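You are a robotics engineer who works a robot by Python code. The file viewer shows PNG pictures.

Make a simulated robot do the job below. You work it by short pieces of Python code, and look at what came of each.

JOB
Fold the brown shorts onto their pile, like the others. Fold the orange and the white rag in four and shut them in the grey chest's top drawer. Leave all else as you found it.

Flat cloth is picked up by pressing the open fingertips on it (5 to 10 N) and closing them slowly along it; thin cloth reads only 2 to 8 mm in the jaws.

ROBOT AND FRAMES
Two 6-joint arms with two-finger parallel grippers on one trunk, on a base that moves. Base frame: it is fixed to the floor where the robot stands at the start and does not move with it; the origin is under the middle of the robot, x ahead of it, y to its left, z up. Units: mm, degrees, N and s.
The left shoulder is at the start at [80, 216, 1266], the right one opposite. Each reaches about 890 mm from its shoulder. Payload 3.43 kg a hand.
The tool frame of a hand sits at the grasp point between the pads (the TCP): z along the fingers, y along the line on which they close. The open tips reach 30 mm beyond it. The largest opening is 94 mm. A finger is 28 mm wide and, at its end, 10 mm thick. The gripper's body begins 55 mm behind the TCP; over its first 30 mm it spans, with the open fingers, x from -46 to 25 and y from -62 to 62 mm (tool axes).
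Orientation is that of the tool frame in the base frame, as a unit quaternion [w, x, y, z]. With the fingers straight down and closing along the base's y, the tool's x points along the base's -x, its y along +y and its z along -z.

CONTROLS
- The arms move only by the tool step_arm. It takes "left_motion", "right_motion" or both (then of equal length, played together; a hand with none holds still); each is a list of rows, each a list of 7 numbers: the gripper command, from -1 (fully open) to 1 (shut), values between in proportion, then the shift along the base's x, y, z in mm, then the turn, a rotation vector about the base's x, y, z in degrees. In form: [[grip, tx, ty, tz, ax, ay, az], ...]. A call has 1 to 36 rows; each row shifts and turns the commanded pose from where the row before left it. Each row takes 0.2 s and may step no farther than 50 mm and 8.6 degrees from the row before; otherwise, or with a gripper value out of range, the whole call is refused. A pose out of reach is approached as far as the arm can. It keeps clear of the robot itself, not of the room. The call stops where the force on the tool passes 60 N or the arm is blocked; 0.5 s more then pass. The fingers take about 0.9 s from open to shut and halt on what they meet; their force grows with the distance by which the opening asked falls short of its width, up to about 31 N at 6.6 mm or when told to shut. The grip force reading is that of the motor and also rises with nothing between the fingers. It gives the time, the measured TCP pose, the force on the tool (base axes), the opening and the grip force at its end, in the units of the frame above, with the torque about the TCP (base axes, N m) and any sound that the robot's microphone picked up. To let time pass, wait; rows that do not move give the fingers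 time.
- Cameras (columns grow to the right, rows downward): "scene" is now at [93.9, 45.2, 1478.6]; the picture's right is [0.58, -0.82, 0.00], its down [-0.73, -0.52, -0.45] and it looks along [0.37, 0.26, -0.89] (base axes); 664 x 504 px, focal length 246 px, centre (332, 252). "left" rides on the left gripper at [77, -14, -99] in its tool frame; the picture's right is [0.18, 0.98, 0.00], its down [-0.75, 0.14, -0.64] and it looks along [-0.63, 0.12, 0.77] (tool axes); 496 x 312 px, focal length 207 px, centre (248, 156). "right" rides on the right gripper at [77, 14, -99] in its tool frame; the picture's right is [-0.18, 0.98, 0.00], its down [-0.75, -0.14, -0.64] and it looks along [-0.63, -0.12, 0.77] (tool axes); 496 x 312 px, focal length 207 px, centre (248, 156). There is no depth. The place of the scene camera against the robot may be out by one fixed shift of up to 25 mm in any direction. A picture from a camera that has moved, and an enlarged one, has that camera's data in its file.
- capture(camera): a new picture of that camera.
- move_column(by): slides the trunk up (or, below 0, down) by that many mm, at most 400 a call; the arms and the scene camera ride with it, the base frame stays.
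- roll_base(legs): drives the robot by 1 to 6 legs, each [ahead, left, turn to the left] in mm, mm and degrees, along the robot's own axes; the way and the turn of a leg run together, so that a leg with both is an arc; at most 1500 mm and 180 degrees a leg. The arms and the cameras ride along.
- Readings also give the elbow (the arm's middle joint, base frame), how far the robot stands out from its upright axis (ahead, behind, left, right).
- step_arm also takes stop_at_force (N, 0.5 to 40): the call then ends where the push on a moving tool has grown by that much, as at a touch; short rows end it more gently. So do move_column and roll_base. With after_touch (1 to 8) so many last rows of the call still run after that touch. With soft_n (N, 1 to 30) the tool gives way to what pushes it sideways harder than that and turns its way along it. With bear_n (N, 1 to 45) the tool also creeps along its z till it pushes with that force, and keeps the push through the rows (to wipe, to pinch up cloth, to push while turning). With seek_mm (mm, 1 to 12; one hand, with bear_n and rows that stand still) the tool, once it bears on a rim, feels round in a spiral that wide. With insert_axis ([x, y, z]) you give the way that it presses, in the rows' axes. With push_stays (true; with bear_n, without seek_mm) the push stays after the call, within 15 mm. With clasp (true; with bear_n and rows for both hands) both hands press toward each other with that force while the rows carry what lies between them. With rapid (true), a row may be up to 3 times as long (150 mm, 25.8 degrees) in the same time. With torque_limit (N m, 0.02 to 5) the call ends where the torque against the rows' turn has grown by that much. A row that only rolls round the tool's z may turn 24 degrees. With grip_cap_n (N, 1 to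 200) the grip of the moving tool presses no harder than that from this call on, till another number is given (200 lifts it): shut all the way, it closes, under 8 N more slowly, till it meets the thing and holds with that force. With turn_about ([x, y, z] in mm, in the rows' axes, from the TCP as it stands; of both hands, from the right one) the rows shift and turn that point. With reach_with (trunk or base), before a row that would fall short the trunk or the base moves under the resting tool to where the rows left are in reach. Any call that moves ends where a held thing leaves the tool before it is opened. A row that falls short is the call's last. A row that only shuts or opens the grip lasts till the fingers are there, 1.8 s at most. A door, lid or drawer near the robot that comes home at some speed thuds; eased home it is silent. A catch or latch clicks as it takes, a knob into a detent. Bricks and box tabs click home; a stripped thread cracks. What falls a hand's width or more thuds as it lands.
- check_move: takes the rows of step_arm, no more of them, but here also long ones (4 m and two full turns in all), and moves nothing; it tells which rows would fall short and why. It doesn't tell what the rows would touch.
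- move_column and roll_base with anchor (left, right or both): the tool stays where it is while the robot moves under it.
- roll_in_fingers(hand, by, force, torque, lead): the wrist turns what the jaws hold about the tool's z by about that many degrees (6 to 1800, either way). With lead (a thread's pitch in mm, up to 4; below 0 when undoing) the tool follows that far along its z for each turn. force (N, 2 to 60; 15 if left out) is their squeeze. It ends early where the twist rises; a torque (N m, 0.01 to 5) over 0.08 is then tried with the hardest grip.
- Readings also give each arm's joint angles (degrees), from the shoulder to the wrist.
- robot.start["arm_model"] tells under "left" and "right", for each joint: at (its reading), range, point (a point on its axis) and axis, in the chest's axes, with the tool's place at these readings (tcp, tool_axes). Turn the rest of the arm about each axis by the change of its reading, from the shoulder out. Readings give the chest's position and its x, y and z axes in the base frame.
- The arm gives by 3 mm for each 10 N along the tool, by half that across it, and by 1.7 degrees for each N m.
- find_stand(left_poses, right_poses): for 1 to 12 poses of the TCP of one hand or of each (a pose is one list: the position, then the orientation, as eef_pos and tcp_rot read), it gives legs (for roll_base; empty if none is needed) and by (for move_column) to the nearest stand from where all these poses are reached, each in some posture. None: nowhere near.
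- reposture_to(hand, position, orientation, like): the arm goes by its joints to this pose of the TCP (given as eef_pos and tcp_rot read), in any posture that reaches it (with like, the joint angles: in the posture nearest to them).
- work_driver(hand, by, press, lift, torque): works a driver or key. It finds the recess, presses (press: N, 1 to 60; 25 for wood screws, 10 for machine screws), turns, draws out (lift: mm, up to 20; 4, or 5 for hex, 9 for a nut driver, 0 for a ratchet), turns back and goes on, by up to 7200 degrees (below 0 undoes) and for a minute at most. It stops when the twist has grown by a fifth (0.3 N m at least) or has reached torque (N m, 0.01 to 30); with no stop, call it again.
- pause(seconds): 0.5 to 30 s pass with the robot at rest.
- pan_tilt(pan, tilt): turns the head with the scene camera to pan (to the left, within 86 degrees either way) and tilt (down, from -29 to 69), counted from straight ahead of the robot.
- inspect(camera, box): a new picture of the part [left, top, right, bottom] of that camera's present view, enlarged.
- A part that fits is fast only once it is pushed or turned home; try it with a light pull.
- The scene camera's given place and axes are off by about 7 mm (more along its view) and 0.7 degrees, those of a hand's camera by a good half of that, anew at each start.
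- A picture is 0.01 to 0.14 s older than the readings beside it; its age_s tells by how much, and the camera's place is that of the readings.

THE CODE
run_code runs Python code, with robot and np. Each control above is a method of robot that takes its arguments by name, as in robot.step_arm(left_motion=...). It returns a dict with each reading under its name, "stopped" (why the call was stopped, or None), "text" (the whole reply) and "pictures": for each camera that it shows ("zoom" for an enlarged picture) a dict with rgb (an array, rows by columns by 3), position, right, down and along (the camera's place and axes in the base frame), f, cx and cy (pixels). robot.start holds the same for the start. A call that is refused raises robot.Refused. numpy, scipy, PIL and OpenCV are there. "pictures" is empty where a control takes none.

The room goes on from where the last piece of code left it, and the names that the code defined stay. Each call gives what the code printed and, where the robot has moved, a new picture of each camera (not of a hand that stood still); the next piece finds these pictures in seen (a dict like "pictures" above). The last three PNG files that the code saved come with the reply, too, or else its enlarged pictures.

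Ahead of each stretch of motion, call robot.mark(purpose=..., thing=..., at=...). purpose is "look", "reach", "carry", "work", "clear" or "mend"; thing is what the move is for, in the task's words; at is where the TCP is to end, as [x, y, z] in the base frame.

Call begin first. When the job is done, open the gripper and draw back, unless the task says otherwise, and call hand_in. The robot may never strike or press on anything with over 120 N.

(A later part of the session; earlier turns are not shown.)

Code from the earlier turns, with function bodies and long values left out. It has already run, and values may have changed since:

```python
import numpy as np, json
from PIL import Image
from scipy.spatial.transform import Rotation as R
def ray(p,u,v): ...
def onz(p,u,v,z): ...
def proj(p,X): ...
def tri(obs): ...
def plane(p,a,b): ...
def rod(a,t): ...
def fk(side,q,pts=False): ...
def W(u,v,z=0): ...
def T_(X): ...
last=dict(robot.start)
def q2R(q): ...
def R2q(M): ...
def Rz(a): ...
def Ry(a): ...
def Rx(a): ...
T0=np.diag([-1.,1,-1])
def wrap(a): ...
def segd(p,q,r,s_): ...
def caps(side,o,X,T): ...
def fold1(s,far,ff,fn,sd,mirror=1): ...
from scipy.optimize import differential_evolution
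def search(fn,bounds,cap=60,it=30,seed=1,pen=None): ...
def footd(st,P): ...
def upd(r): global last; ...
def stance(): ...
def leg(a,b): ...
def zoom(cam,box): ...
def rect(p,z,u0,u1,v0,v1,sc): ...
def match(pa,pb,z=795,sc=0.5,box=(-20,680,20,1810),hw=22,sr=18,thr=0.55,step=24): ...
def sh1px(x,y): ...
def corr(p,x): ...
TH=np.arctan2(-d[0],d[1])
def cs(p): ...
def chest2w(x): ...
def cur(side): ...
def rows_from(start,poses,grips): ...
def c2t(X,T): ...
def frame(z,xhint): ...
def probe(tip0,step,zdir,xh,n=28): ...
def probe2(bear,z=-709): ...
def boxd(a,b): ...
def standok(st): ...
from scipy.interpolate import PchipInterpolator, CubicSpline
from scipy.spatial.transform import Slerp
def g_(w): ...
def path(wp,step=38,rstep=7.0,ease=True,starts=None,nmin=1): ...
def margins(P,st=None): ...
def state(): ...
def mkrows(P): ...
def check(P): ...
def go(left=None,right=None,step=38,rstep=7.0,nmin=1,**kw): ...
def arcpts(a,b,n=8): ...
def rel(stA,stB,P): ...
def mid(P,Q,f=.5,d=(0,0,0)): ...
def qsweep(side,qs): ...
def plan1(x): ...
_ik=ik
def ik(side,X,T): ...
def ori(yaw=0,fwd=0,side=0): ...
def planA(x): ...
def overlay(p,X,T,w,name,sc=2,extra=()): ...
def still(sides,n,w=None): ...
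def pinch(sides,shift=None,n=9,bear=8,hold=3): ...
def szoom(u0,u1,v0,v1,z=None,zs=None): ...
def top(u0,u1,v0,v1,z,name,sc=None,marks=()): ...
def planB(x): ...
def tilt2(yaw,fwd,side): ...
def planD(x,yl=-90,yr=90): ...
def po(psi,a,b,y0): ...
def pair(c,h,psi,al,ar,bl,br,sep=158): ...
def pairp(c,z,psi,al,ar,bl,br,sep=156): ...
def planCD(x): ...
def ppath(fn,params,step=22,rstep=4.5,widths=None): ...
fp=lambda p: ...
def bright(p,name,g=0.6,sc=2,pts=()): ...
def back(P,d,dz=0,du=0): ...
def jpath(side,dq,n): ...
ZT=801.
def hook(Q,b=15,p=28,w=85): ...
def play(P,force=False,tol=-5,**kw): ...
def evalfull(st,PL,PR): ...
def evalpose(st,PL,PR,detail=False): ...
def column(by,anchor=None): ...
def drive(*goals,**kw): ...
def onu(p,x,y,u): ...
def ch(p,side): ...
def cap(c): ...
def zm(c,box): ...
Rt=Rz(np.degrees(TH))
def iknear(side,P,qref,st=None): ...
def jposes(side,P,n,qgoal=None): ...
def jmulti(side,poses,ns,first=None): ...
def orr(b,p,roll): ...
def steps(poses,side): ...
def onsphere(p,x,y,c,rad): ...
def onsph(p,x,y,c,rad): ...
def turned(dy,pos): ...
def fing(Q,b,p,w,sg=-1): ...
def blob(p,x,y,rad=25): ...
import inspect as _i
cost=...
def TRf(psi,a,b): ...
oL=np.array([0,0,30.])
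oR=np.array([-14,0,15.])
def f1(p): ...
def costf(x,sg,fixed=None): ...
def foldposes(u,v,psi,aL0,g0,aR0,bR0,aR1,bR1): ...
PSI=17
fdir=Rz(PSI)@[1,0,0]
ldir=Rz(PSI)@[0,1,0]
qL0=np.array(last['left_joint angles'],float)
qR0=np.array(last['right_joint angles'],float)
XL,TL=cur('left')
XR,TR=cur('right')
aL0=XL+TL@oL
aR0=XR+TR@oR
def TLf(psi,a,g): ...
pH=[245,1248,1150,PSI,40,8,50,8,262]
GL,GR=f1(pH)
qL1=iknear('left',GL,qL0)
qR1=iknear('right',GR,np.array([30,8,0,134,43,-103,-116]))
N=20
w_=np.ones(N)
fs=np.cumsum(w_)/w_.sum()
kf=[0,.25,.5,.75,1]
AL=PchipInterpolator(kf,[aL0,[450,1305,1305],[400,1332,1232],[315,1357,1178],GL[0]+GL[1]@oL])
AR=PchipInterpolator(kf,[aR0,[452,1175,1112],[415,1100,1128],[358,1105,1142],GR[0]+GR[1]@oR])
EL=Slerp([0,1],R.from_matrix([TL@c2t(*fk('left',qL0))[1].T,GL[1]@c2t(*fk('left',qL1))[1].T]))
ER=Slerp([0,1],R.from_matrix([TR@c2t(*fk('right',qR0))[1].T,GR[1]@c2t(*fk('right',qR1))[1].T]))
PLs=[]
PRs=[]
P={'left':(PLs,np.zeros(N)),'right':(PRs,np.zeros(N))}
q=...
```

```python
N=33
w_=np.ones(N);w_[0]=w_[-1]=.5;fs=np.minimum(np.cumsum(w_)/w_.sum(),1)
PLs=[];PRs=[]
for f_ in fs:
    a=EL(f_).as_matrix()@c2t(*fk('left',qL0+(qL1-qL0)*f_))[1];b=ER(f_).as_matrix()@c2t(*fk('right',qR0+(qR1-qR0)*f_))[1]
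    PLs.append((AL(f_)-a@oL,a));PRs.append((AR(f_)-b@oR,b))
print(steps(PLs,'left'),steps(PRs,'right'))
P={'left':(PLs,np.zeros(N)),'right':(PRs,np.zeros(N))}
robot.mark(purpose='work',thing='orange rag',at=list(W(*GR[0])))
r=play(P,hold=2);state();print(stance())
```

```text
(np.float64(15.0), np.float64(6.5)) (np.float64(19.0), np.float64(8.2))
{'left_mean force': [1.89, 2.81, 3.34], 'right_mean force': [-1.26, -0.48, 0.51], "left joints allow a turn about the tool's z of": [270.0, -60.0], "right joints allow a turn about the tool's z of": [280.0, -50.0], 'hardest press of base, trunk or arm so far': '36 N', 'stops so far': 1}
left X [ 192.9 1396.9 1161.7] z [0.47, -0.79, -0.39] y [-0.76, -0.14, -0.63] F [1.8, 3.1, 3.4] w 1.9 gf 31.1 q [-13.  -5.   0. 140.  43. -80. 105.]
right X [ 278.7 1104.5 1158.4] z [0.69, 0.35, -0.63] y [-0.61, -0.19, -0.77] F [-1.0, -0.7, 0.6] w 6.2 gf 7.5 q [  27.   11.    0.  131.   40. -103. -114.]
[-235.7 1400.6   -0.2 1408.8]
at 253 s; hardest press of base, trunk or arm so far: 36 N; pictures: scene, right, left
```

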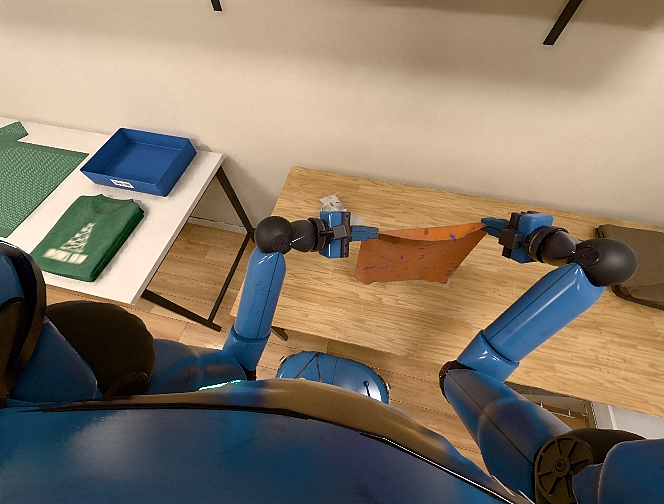

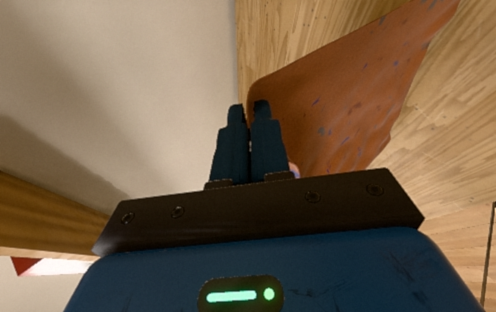

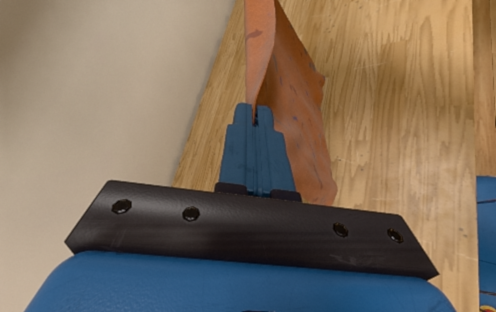

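```python
import linecache
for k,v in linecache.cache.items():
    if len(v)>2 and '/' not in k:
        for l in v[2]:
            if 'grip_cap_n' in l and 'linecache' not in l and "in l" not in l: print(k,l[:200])
print(r['text'])
q=zm('scene',[330,190,510,310]);bright(q,'a.png',g=0.9,sc=2)
q2=zm('right',[190,60,330,200]);bright(q2,'b.png',g=0.5,sc=2)
```

```text
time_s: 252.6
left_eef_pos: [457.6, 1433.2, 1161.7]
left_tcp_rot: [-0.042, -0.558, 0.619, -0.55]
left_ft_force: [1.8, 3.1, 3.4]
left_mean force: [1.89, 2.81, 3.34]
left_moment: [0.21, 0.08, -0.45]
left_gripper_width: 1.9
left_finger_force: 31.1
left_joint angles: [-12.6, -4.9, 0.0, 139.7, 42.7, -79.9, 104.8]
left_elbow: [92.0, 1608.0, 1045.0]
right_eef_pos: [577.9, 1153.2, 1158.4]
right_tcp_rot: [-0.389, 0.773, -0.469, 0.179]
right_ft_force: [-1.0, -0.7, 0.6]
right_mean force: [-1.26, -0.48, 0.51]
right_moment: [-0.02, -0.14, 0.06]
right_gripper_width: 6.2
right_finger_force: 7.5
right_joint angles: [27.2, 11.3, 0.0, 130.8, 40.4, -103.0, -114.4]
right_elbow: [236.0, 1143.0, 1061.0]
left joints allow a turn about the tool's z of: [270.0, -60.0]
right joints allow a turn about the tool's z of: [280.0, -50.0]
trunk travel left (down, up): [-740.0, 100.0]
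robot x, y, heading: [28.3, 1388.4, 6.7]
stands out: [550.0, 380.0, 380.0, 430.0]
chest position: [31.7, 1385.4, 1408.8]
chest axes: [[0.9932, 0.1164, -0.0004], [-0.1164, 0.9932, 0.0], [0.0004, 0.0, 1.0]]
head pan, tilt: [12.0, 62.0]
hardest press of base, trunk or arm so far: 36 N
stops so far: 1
at 257 s; hardest press of base, trunk or arm so far: 36 N; pictures: a.png, b.png
```

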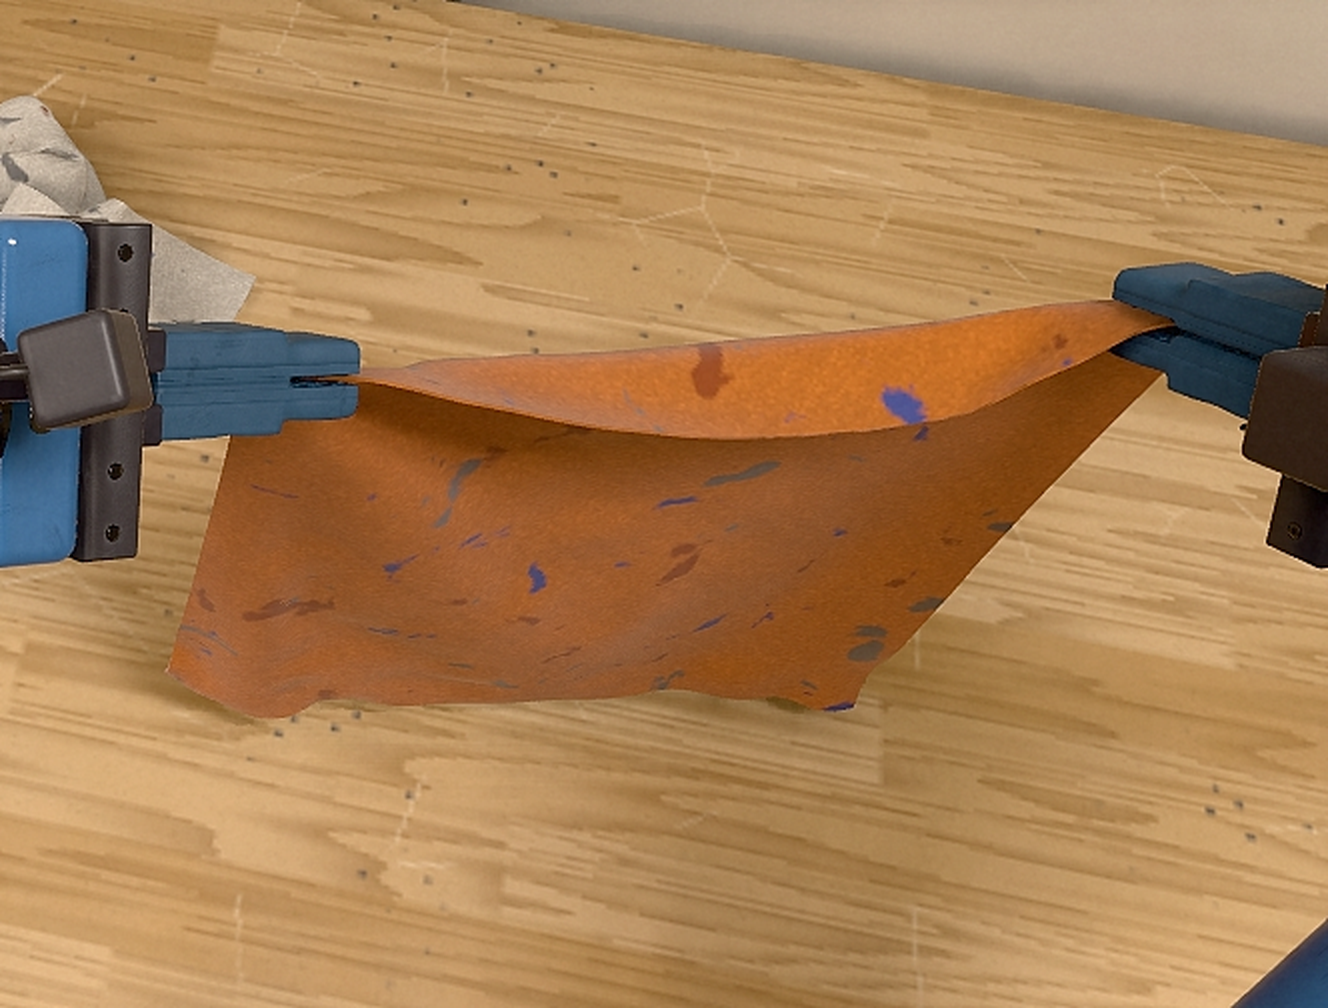

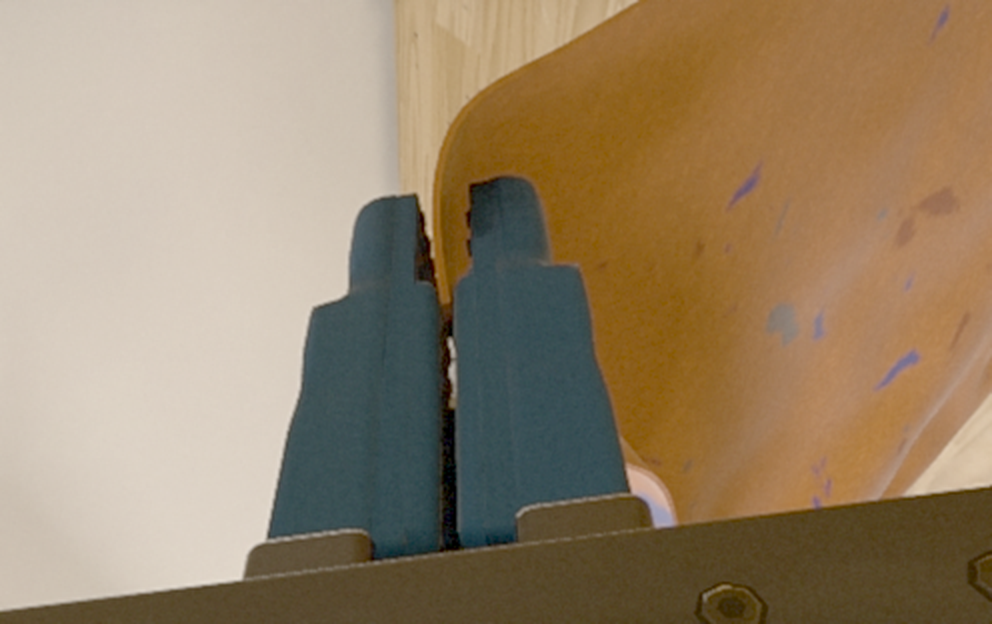

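```python
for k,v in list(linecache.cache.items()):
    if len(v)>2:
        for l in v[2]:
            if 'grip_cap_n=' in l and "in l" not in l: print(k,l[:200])
for x,y in ((168,670),(265,717),(500,702),(670,690),(855,708)): print((x,y),np.round(T_(onz(q,x/2,y/2,803))))
pl=cap('left');pr=cap('right');bright(pl,'a.png',g=.8,sc=3);bright(pr,'b.png',g=.8,sc=3)
```

```text
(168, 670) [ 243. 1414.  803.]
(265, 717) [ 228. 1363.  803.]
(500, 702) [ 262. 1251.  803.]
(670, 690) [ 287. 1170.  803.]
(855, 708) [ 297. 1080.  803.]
at 260 s; hardest press of base, trunk or arm so far: 36 N; pictures: a.png, b.png
```

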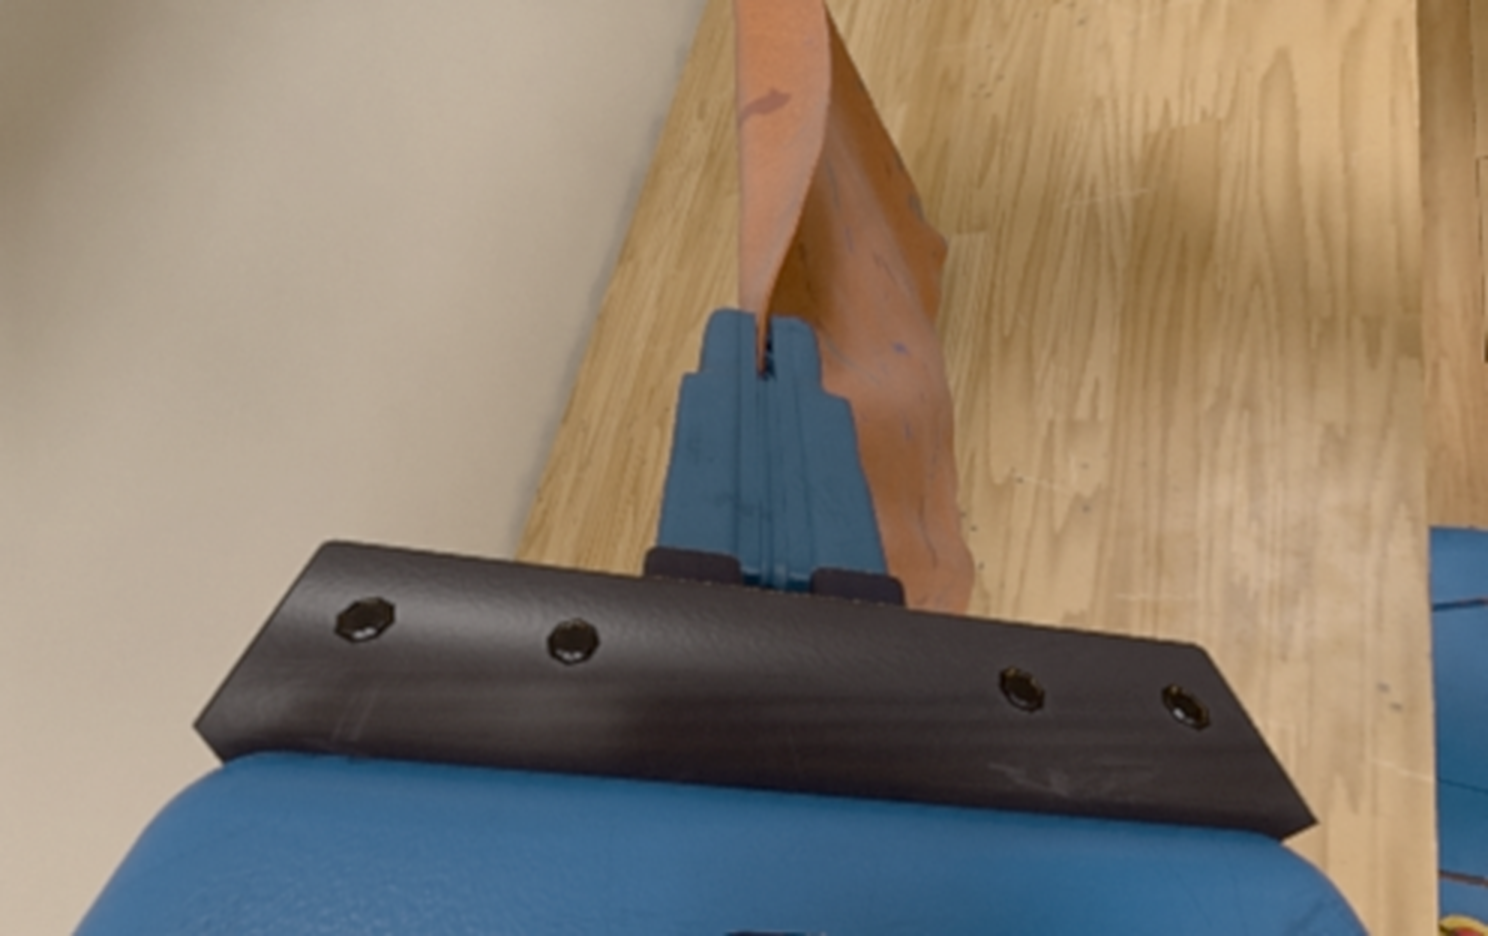

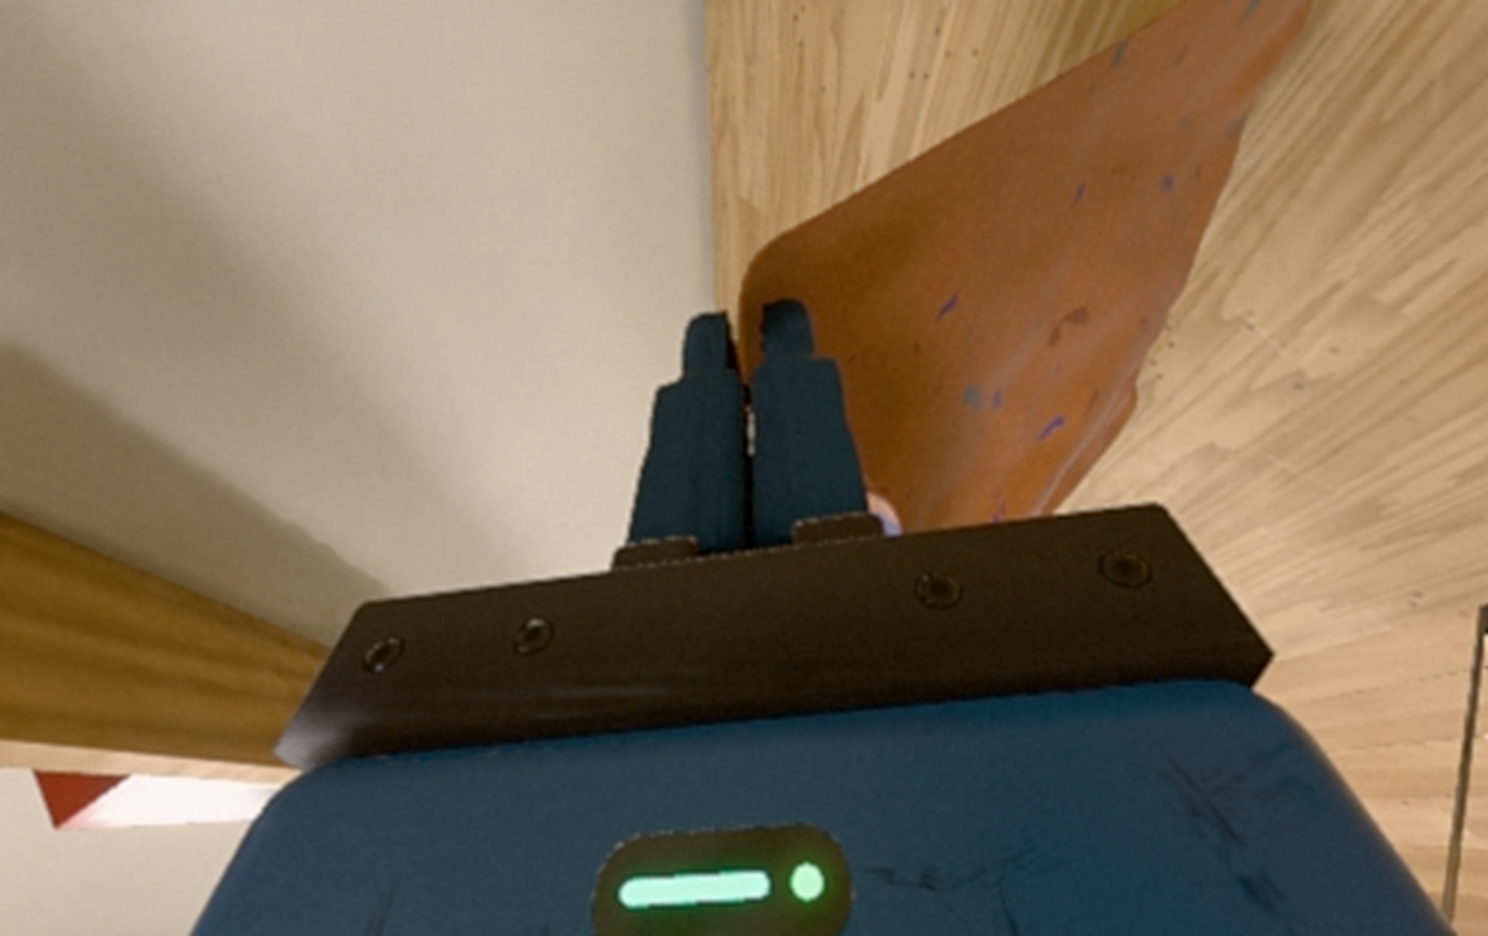

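```python
def tt(l):
    o=tri(l);X=o[0] if isinstance(o,tuple) else o
    return np.round(T_(X)),[np.round(proj(p,X)-[x,y],1).tolist() for p,x,y in l]
print('BR',tt([(q,855/2,708/2),(pl,946/3,243/3)]))
print('bump',tt([(q,265/2,717/2),(pr,1137/3,395/3)]))
print('blue',tt([(q,538/2,578/2),(pl,900/3,349/3)]))
print('red',tt([(q,680/2,565/2),(pr,1072/3,325/3)]))
print('red top',tt([(q,710/2,372/2),(pl,768/3,102/3)]))
print('grey',tt([(q,868/2,648/2),(pr,1250/3,12/3)]))
```

```text
BR (array([ 281., 1093.,  837.]), [[0.2, -0.5], [0.2, 0.1]])
bump (array([ 231., 1364.,  806.]), [[-0.7, -3.8], [2.0, 0.2]])
blue (array([ 237., 1275.,  984.]), [[1.4, -2.6], [1.3, 0.7]])
red (array([ 272., 1214.,  957.]), [[-0.4, -3.2], [2.1, 0.2]])
red top (array([ 244., 1258., 1129.]), [[-0.0, -0.7], [0.4, 0.0]])
grey (array([ 291., 1111.,  889.]), [[-1.8, -6.9], [7.3, -1.2]])
at 260 s; hardest press of base, trunk or arm so far: 36 N; pictures: none, as the robot has not moved
```

```python
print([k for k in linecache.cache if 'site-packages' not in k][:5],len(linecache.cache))
for uc,vc,psi in ((330,1270,17),(365,1275,17),(365,1275,25),(395,1285,20)):
    def cost(x):
        s=np.array([-235.7,1400.6,-.2,x[4]])
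        return -min(evalpose(s,*pairp([uc,vc],ZT+9,psi-90,*x[:4],112)),45)+.1*(abs(x[0])+abs(x[1]))+.05*(abs(x[2])+abs(x[3]))
    res=differential_evolution(cost,[(-10,10),(-10,10),(-28,0),(0,28),(1180,1409)],maxiter=20,popsize=8,seed=1,polish=False)
    x=res.x;print(uc,vc,psi,np.round(x),evalfull(np.array([-235.7,1400.6,-.2,x[4]]),*pairp([uc,vc],ZT+9,psi-90,*x[:4],112)))
for u,z in ((245,1150),(215,1128),(200,1125)): print(evalfull(stance(),*f1([u,1248-(245-u)*.3,z,17,40,8,50,8,285])))
```

```text
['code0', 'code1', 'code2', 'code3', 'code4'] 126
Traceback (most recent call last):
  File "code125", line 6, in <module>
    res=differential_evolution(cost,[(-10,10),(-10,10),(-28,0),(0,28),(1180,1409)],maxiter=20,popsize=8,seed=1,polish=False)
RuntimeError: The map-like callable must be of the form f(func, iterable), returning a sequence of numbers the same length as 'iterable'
at 260 s; hardest press of base, trunk or arm so far: 36 N; pictures: none, as the robot has not moved
```

```python
import traceback
try: print(cost([0,0,-10,10,1300]))
except Exception: traceback.print_exc()
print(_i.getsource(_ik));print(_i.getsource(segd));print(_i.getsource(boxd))
```

```text
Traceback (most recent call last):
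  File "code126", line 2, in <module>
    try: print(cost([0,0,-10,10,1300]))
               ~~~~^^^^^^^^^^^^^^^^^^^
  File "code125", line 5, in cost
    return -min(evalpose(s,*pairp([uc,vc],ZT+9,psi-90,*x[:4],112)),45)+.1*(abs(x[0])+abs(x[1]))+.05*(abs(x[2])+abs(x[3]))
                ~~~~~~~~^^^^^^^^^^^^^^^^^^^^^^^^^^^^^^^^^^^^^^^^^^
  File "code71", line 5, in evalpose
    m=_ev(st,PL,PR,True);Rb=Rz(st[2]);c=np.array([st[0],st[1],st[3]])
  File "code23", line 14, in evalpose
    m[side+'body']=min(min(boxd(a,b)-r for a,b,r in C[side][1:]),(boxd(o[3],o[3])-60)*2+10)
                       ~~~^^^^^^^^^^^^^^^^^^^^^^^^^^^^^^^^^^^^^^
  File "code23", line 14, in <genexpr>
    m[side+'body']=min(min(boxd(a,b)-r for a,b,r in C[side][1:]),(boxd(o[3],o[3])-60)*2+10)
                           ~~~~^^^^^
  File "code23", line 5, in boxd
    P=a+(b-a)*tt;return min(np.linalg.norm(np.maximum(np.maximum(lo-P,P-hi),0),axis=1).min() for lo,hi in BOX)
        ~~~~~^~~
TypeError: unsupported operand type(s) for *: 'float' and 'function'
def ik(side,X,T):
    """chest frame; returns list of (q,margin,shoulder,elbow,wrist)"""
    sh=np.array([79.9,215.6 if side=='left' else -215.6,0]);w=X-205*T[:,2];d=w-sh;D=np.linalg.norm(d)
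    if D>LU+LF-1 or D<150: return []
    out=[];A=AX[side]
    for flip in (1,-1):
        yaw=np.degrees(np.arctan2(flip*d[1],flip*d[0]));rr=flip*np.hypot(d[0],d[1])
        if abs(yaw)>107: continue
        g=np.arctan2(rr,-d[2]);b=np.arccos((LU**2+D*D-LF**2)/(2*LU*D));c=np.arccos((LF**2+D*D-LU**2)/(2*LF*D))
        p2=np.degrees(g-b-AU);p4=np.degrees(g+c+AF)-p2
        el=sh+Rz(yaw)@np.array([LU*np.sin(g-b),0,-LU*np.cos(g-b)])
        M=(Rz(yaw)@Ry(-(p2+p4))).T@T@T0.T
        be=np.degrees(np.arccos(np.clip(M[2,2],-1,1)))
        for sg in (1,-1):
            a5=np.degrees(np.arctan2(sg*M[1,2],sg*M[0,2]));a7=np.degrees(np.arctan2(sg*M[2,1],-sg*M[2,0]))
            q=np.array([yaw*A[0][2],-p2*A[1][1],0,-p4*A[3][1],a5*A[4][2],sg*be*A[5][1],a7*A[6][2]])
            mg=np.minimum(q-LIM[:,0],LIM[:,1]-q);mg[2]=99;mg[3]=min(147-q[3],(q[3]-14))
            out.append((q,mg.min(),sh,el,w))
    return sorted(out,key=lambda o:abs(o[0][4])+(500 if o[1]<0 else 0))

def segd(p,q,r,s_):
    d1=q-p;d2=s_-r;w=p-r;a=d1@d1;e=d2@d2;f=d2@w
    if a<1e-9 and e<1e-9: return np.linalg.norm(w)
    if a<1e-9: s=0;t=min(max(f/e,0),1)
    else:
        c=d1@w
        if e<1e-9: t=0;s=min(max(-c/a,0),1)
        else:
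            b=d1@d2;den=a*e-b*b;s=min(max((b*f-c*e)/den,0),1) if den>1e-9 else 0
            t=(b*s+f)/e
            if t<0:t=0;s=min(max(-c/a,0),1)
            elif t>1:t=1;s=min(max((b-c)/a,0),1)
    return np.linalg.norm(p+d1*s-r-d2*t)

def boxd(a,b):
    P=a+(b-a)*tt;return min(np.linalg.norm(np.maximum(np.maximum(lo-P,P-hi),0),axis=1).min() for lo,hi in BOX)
at 260 s; hardest press of base, trunk or arm so far: 36 N; pictures: none, as the robot has not moved
```

```python
tri2=tt
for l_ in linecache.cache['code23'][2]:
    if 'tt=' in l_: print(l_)
tt=np.linspace(0,1,9)[:,None]
for uc,vc,psi in ((330,1270,17),(365,1275,17),(365,1275,25),(395,1285,20)):
    def cost(x):
        s=np.array([-235.7,1400.6,-.2,x[4]])
        return -min(evalpose(s,*pairp([uc,vc],ZT+9,psi-90,*x[:4],112)),45)+.1*(abs(x[0])+abs(x[1]))+.05*(abs(x[2])+abs(x[3]))
    res=differential_evolution(cost,[(-10,10),(-10,10),(-28,0),(0,28),(1180,1409)],maxiter=20,popsize=8,seed=1,polish=False)
    x=res.x;print(uc,vc,psi,np.round(x),evalfull(np.array([-235.7,1400.6,-.2,x[4]]),*pairp([uc,vc],ZT+9,psi-90,*x[:4],112)))
for u,z in ((245,1150),(215,1128),(200,1125)): print(evalfull(stance(),*f1([u,1248-(245-u)*.3,z,17,40,8,50,8,285])))
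```

```text
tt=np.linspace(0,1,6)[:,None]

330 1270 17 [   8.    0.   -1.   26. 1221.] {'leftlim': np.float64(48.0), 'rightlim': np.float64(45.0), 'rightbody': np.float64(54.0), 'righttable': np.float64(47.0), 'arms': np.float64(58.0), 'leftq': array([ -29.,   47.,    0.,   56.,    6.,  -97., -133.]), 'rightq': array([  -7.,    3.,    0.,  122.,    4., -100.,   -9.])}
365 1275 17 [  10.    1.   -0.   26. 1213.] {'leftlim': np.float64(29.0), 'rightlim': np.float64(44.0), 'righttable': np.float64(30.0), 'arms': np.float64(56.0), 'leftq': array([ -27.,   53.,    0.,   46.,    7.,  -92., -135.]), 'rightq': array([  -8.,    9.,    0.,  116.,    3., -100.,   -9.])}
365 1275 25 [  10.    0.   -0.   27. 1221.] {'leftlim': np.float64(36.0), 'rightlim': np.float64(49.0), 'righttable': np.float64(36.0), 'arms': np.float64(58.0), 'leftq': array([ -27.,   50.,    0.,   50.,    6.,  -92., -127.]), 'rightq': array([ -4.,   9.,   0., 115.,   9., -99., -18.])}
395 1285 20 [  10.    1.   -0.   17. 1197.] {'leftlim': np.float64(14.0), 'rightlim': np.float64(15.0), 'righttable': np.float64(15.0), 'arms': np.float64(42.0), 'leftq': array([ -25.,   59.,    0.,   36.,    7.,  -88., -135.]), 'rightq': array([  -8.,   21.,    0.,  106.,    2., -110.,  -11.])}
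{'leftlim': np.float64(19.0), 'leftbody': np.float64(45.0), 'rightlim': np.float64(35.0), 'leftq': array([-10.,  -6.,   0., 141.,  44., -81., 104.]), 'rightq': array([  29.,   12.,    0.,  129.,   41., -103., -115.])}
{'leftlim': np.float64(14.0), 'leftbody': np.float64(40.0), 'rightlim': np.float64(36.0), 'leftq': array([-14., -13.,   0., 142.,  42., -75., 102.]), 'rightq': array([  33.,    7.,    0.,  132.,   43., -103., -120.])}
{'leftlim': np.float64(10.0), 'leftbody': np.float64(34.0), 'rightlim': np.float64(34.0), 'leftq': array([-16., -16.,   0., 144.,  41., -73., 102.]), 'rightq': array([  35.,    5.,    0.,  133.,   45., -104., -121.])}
at 260 s; hardest press of base, trunk or arm so far: 36 N; pictures: none, as the robot has not moved
```

```python
c0=np.array([217,1240.])
def pp(s_,z,aL,g,aR,bR,sep,l=0,psi=PSI):
    c=c0+s_*fdir[:2]+l*ldir[:2];return [c[0],c[1],z,psi,aL,g,aR,bR,sep]
prm=[pH,pp(0,1127,40,8,50,8,280),pp(38,1102,38,8,48,8,285),pp(102,1050,33,8,40,8,285),pp(187,975,28,10,30,6,285)]
P=ppath(f1,prm,step=16);print(len(P['left'][0]),margins(P))
robot.mark(purpose='work',thing='orange rag',at=list(W(*P['right'][0][-1][0])))
r=play(P,hold=1);state()
q=zm('scene',[320,170,500,310]);bright(q,'a.png',g=0.9,sc=2)
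```

```text
19 [(19, 'leftlim'), (15, 'leftlim'), (16, 'leftlim'), (22, 'leftlim'), (31, 'leftlim'), (40, 'leftlim'), (46, 'leftbody'), (47, 'leftbody'), (47, 'leftbody'), (47, 'leftbody'), (47, 'leftbody'), (48, 'leftbody'), (51, 'leftbody'), (54, 'leftbody'), (59, 'leftbody'), (64, 'leftbody'), (70, 'leftbody'), (77, 'leftbody'), (81, 'leftbody')]
{"left joints allow a turn about the tool's z of": [250.0, -90.0], "right joints allow a turn about the tool's z of": [290.0, -50.0], 'hardest press of base, trunk or arm so far': '36 N', 'stops so far': 1}
left X [ 341.3 1454.4  988.7] z [0.41, -0.79, -0.46] y [-0.87, -0.18, -0.47] F [0.8, 2.4, 3.2] w 1.9 gf 31.1 q [  0.   9.   0.  92.  56. -72.  82.]
right X [ 434.5 1141.9  987. ] z [0.44, 0.25, -0.86] y [-0.83, -0.25, -0.5] F [-1.1, 0.7, 0.3] w 6.2 gf 8.1 q [  10.   27.    0.   81.   19.  -84. -117.]
at 265 s; hardest press of base, trunk or arm so far: 36 N; pictures: scene, right, left, a.png
```

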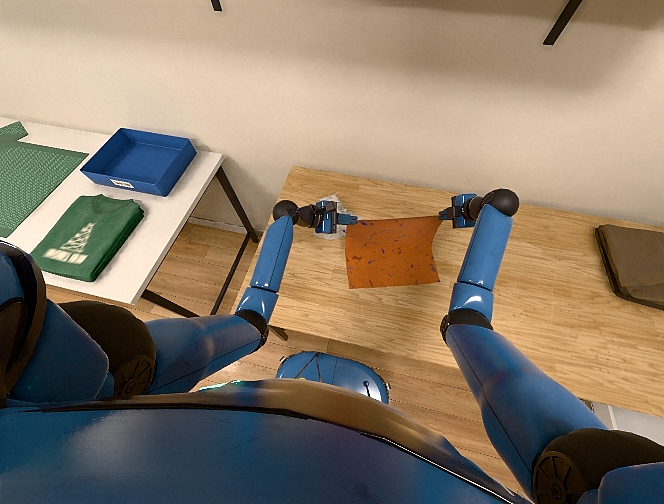

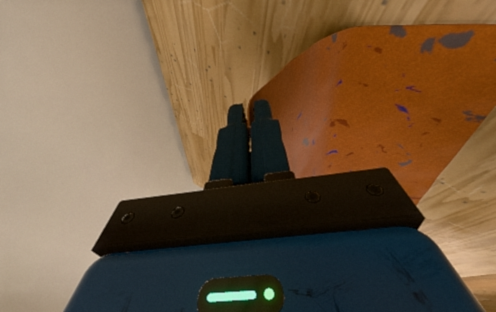

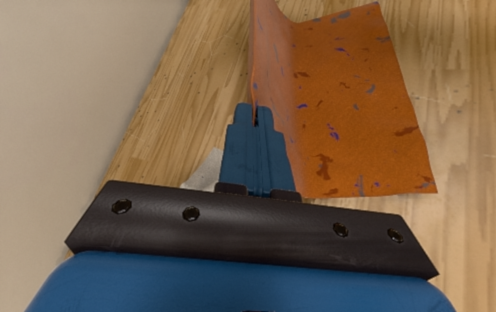

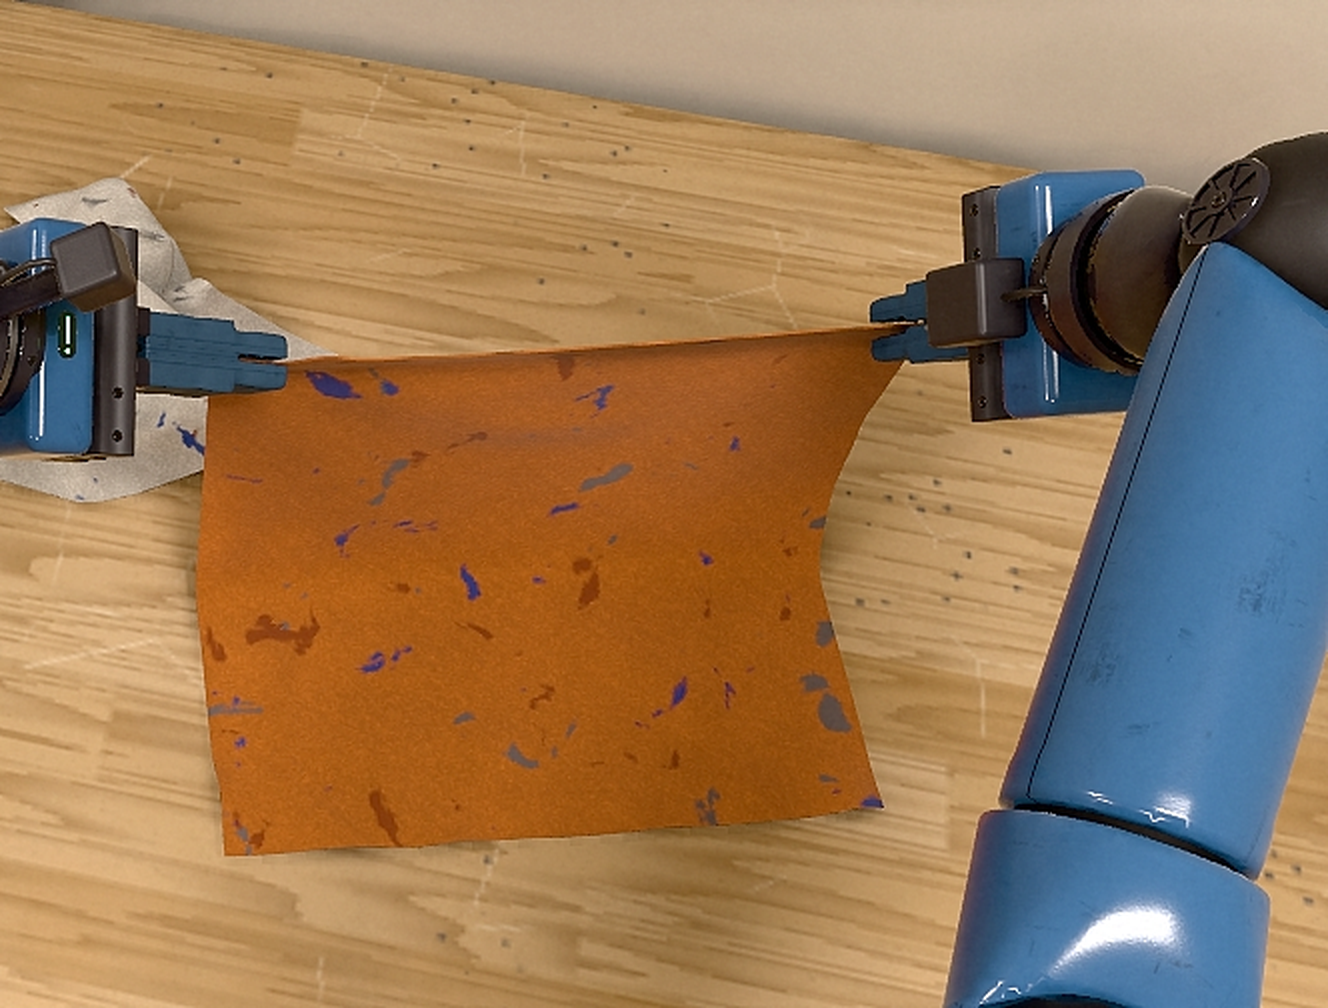

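```python
pl=cap('left');pr=cap('right')
print(tri2([(q,226/2,856/2),(pl,438,192.5)]),tri2([(q,884/2,806/2),(pl,379,2)]))
for x,y in ((226,856),(884,806),(550,838),(198,620),(822,600)): print((x,y),np.round(T_(onz(q,x/2,y/2,805))))
ql=zm('left',[215,70,305,160]);qr=zm('right',[205,70,305,170])
I1=Image.fromarray((255*(ql['rgb']/255.)**.6).astype(np.uint8));I2=Image.fromarray((255*(qr['rgb']/255.)**.5).astype(np.uint8))
I=Image.new('RGB',(992,312));I.paste(I1,(0,0));I.paste(I2,(496,0));I.resize((1488,468),Image.LANCZOS).save('a.png')
q3=zm('scene',[425,200,455,230]);bright(q3,'b.png',g=.7,sc=1)
q4=zm('scene',[338,205,368,235]);bright(q4,'c.png',g=.7,sc=1)
```

```text
(array([ 179., 1411.,  804.]), [[3.9, -0.7], [1.2, 3.3]]) (array([ 272., 1101.,  810.]), [[-0.0, 0.0], [-0.0, -0.0]])
(226, 856) [ 177. 1415.  805.]
(884, 806) [ 275. 1099.  805.]
(550, 838) [ 221. 1260.  805.]
(198, 620) [ 301. 1454.  805.]
(822, 600) [ 386. 1134.  805.]
at 265 s; hardest press of base, trunk or arm so far: 36 N; pictures: a.png, b.png, c.png
```

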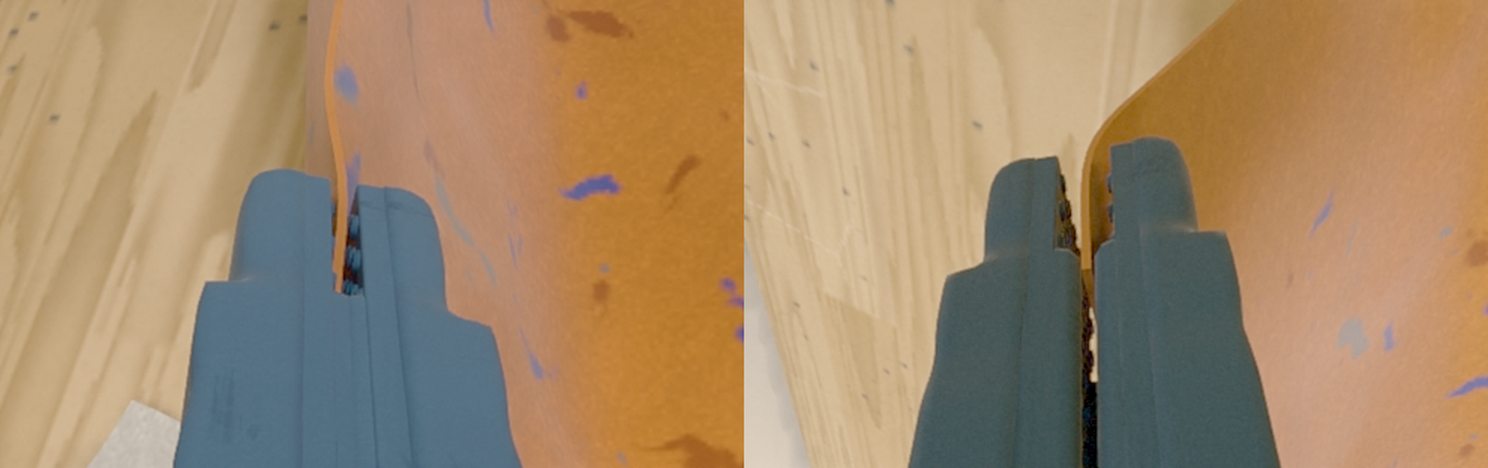

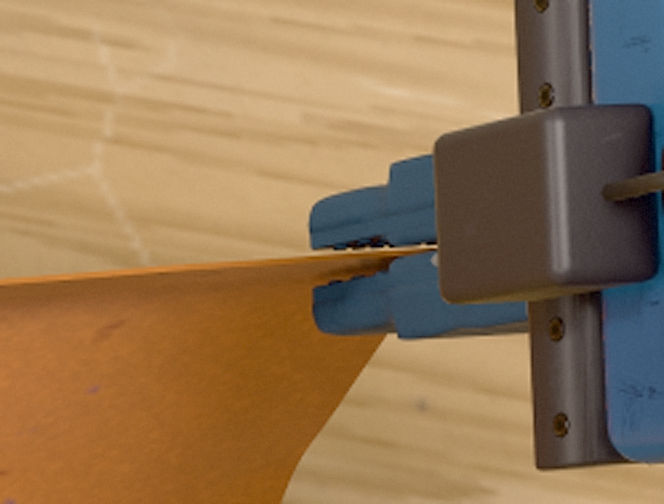

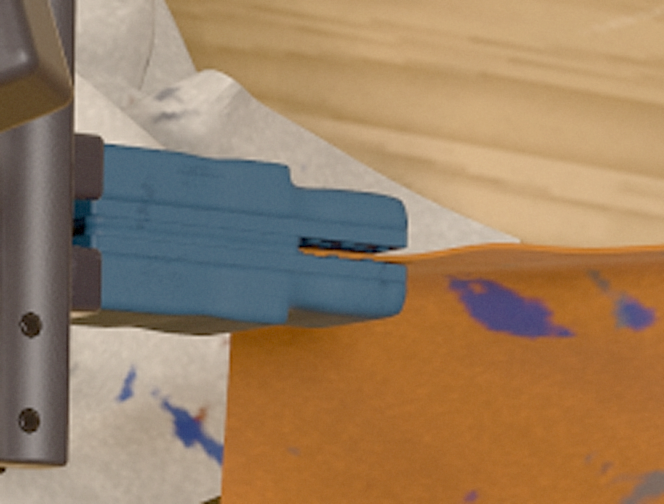

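```python
XL,TL=cur('left');XR,TR=cur('right')
for z in (975,985,995):
    a=T_(onz(q4,233,250,z));b=T_(onz(q3,445,243,z))
    print(z,'L',np.round(TL.T@(a-XL)),'R',np.round(TR.T@(b-XR)),round(np.linalg.norm(a-b)))
def onplane(p,x,y,X,T,k=1,val=0):
    o,d=ray(p,x,y);o=T_(o);d=Rt.T@d;t=(val-T[:,k]@(o-X))/(T[:,k]@d);return np.round(T.T@(o+t*d-X),1)
Rt=Rz(np.degrees(TH))
print('R side edge',[onplane(qr,(x/1.5-496),y/1.5,XR,TR) for x,y in((1086,170),(1086,220),(1086,265),(1095,310))])
print('L held edge',[onplane(ql,x/1.5,y/1.5,XL,TL) for x,y in((341,180),(341,240),(338,290))])
# side edges: triangulate along the right side edge
for x,y in ((385,337),(340,400),(300,460)):
    print([np.round(TR.T@(T_(onz(q3,x,y,z))-XR)) for z in (930,945,960)])
```

```text
975 L [-19.   0.  -1.] R [-1. -0. 14.] 333
985 L [-8.  2. -8.] R [-9.  1.  3.] 328
995 L [  2.   3. -14.] R [-17.   2.  -8.] 323
R side edge [array([13.5, -0. , 26.5]), array([13.7,  0. , 11.8]), array([13.8,  0. ,  0.5]), array([ 7.7, -0. , -0.3])]
L held edge [array([14.5,  0. , 31.1]), array([12.9,  0. , 18. ]), array([10.2,  0. , 10.6])]
[array([11., 16., 56.]), array([ 0., 17., 39.]), array([-11.,  18.,  22.])]
[array([-4., 29., 50.]), array([-14.,  30.,  33.]), array([-25.,  31.,  16.])]
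[array([-17.,  41.,  44.]), array([-28.,  42.,  27.]), array([-38.,  43.,  11.])]
at 265 s; hardest press of base, trunk or arm so far: 36 N; pictures: none, as the robot has not moved
```

```python
prm=[pp(187,975,28,10,30,6,285),pp(142,947,36,16,35,7,284),pp(88,902,48,25,42,8,283,1),pp(52,858,57,32,48,8,282,1)]
P=ppath(f1,prm,step=15);print(len(P['left'][0]),margins(P))
robot.mark(purpose='work',thing='orange rag',at=list(W(*P['right'][0][-1][0])))
r=play(P,hold=1);state()
q=zm('scene',[320,200,490,330]);bright(q,'a.png',g=0.9,sc=2)
```

```text
14 [(77, 'leftbody'), (68, 'leftbody'), (60, 'leftbody'), (54, 'leftbody'), (49, 'leftbody'), (47, 'leftbody'), (46, 'leftbody'), (47, 'leftbody'), (45, 'leftbody'), (44, 'leftbody'), (44, 'leftbody'), (44, 'leftbody'), (42, 'leftbody'), (41, 'leftbody')]
{"left joints allow a turn about the tool's z of": [230.0, -100.0], "right joints allow a turn about the tool's z of": [320.0, -20.0], 'hardest press of base, trunk or arm so far': '36 N', 'stops so far': 1}
left X [ 210.7 1409.1  877.5] z [0.48, -0.58, -0.66] y [-0.66, 0.26, -0.71] F [1.2, 1.9, 3.7] w 1.9 gf 31.1 q [-18. -11.   0. 102.  32. -51.  66.]
right X [ 303.9 1103.3  866.8] z [0.66, 0.35, -0.67] y [-0.65, -0.2, -0.74] F [-1.7, 0.0, 0.2] w 6.2 gf 7.7 q [  25.    1.    0.   88.   42.  -63. -147.]
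at 269 s; hardest press of base, trunk or arm so far: 36 N; pictures: scene, right, left, a.png
```

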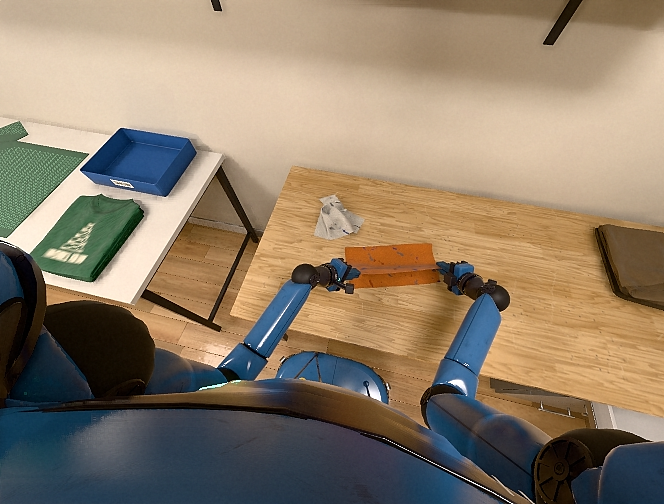

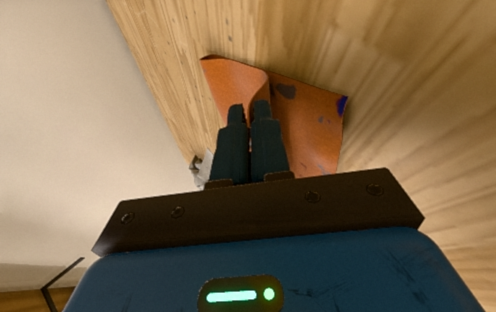

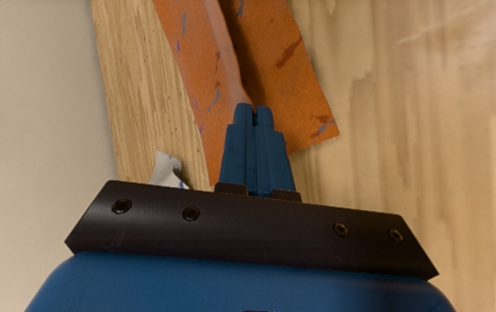

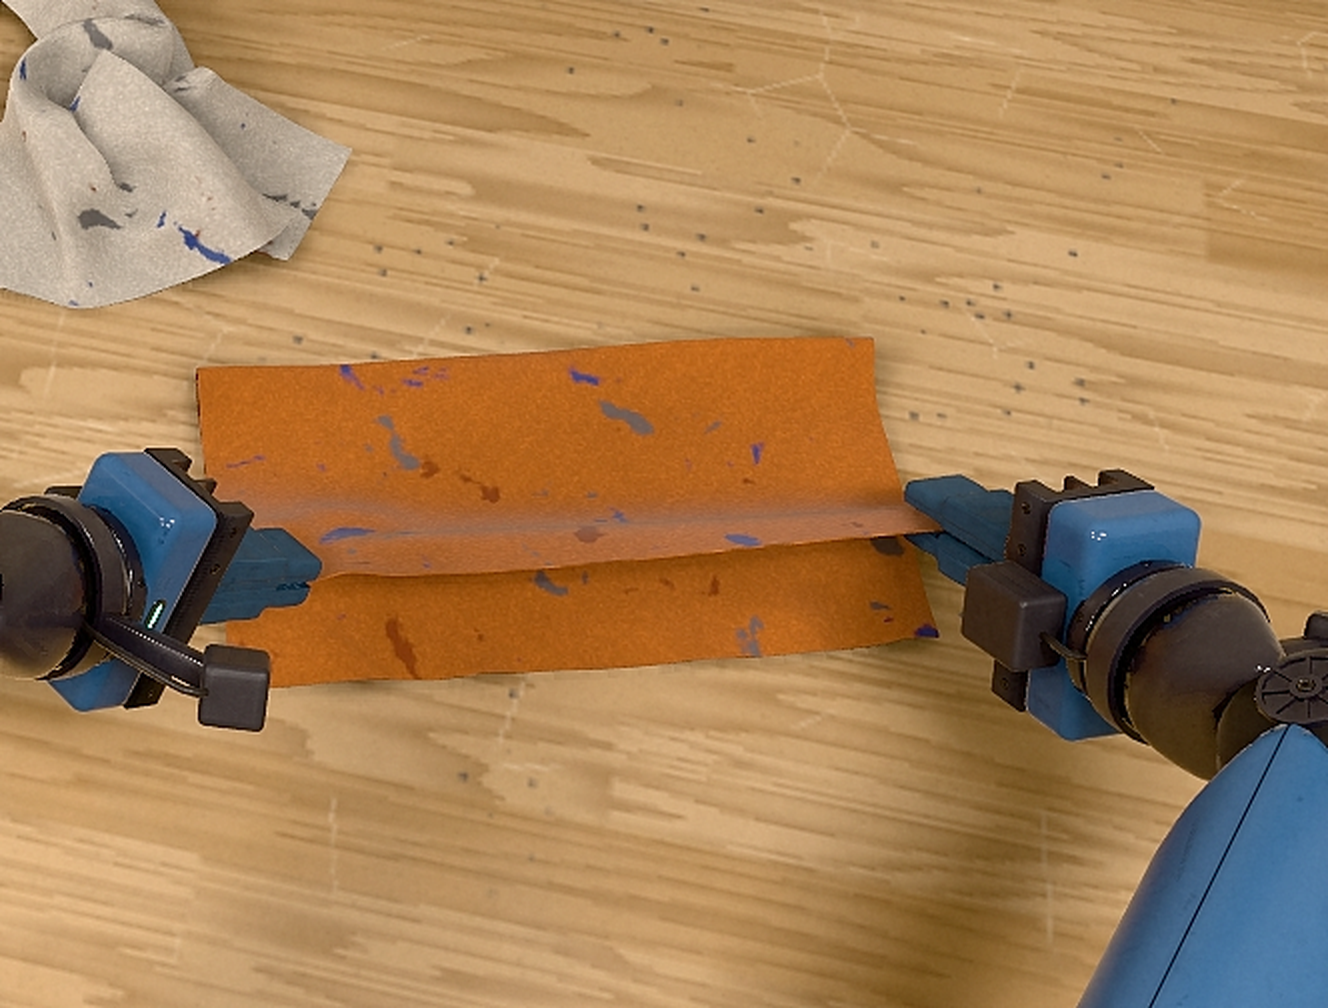

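```python
FC=np.array([225.5,1257,0])
for x,y in ((197,368),(540,350),(874,338),(938,636),(550,672),(280,686)):
    a=T_(onz(q,x/2,y/2,808 if y<500 else 805));print((x,y),np.round(a),'f,l',round((a-FC)@fdir),round((a-FC)@ldir))
pl=cap('left');a=T_(onz(pl,339,134,804));print(np.round(a),round((a-FC)@fdir),round((a-FC)@ldir))
pr=cap('right')
for x,y in((348,97),(200,60)): a=T_(onz(pr,x,y,806));print(np.round(a),round((a-FC)@fdir),round((a-FC)@ldir))
qr=zm('right',[180,30,360,170]);bright(qr,'a.png',g=.6,sc=2)
```

```text
(197, 368) [ 336. 1463.  808.] f,l 166 164
(540, 350) [ 384. 1298.  808.] f,l 163 -7
(874, 338) [ 428. 1136.  808.] f,l 158 -175
(938, 636) [ 274. 1100.  805.] f,l 1 -164
(550, 672) [ 217. 1274.  805.] f,l -3 18
(280, 686) [ 183. 1393.  805.] f,l 0 143
[ 181. 1407.  804.] 1 156
[ 282. 1088.  806.] 4 -178
[ 444. 1148.  806.] 177 -169
at 269 s; hardest press of base, trunk or arm so far: 36 N; pictures: a.png
```

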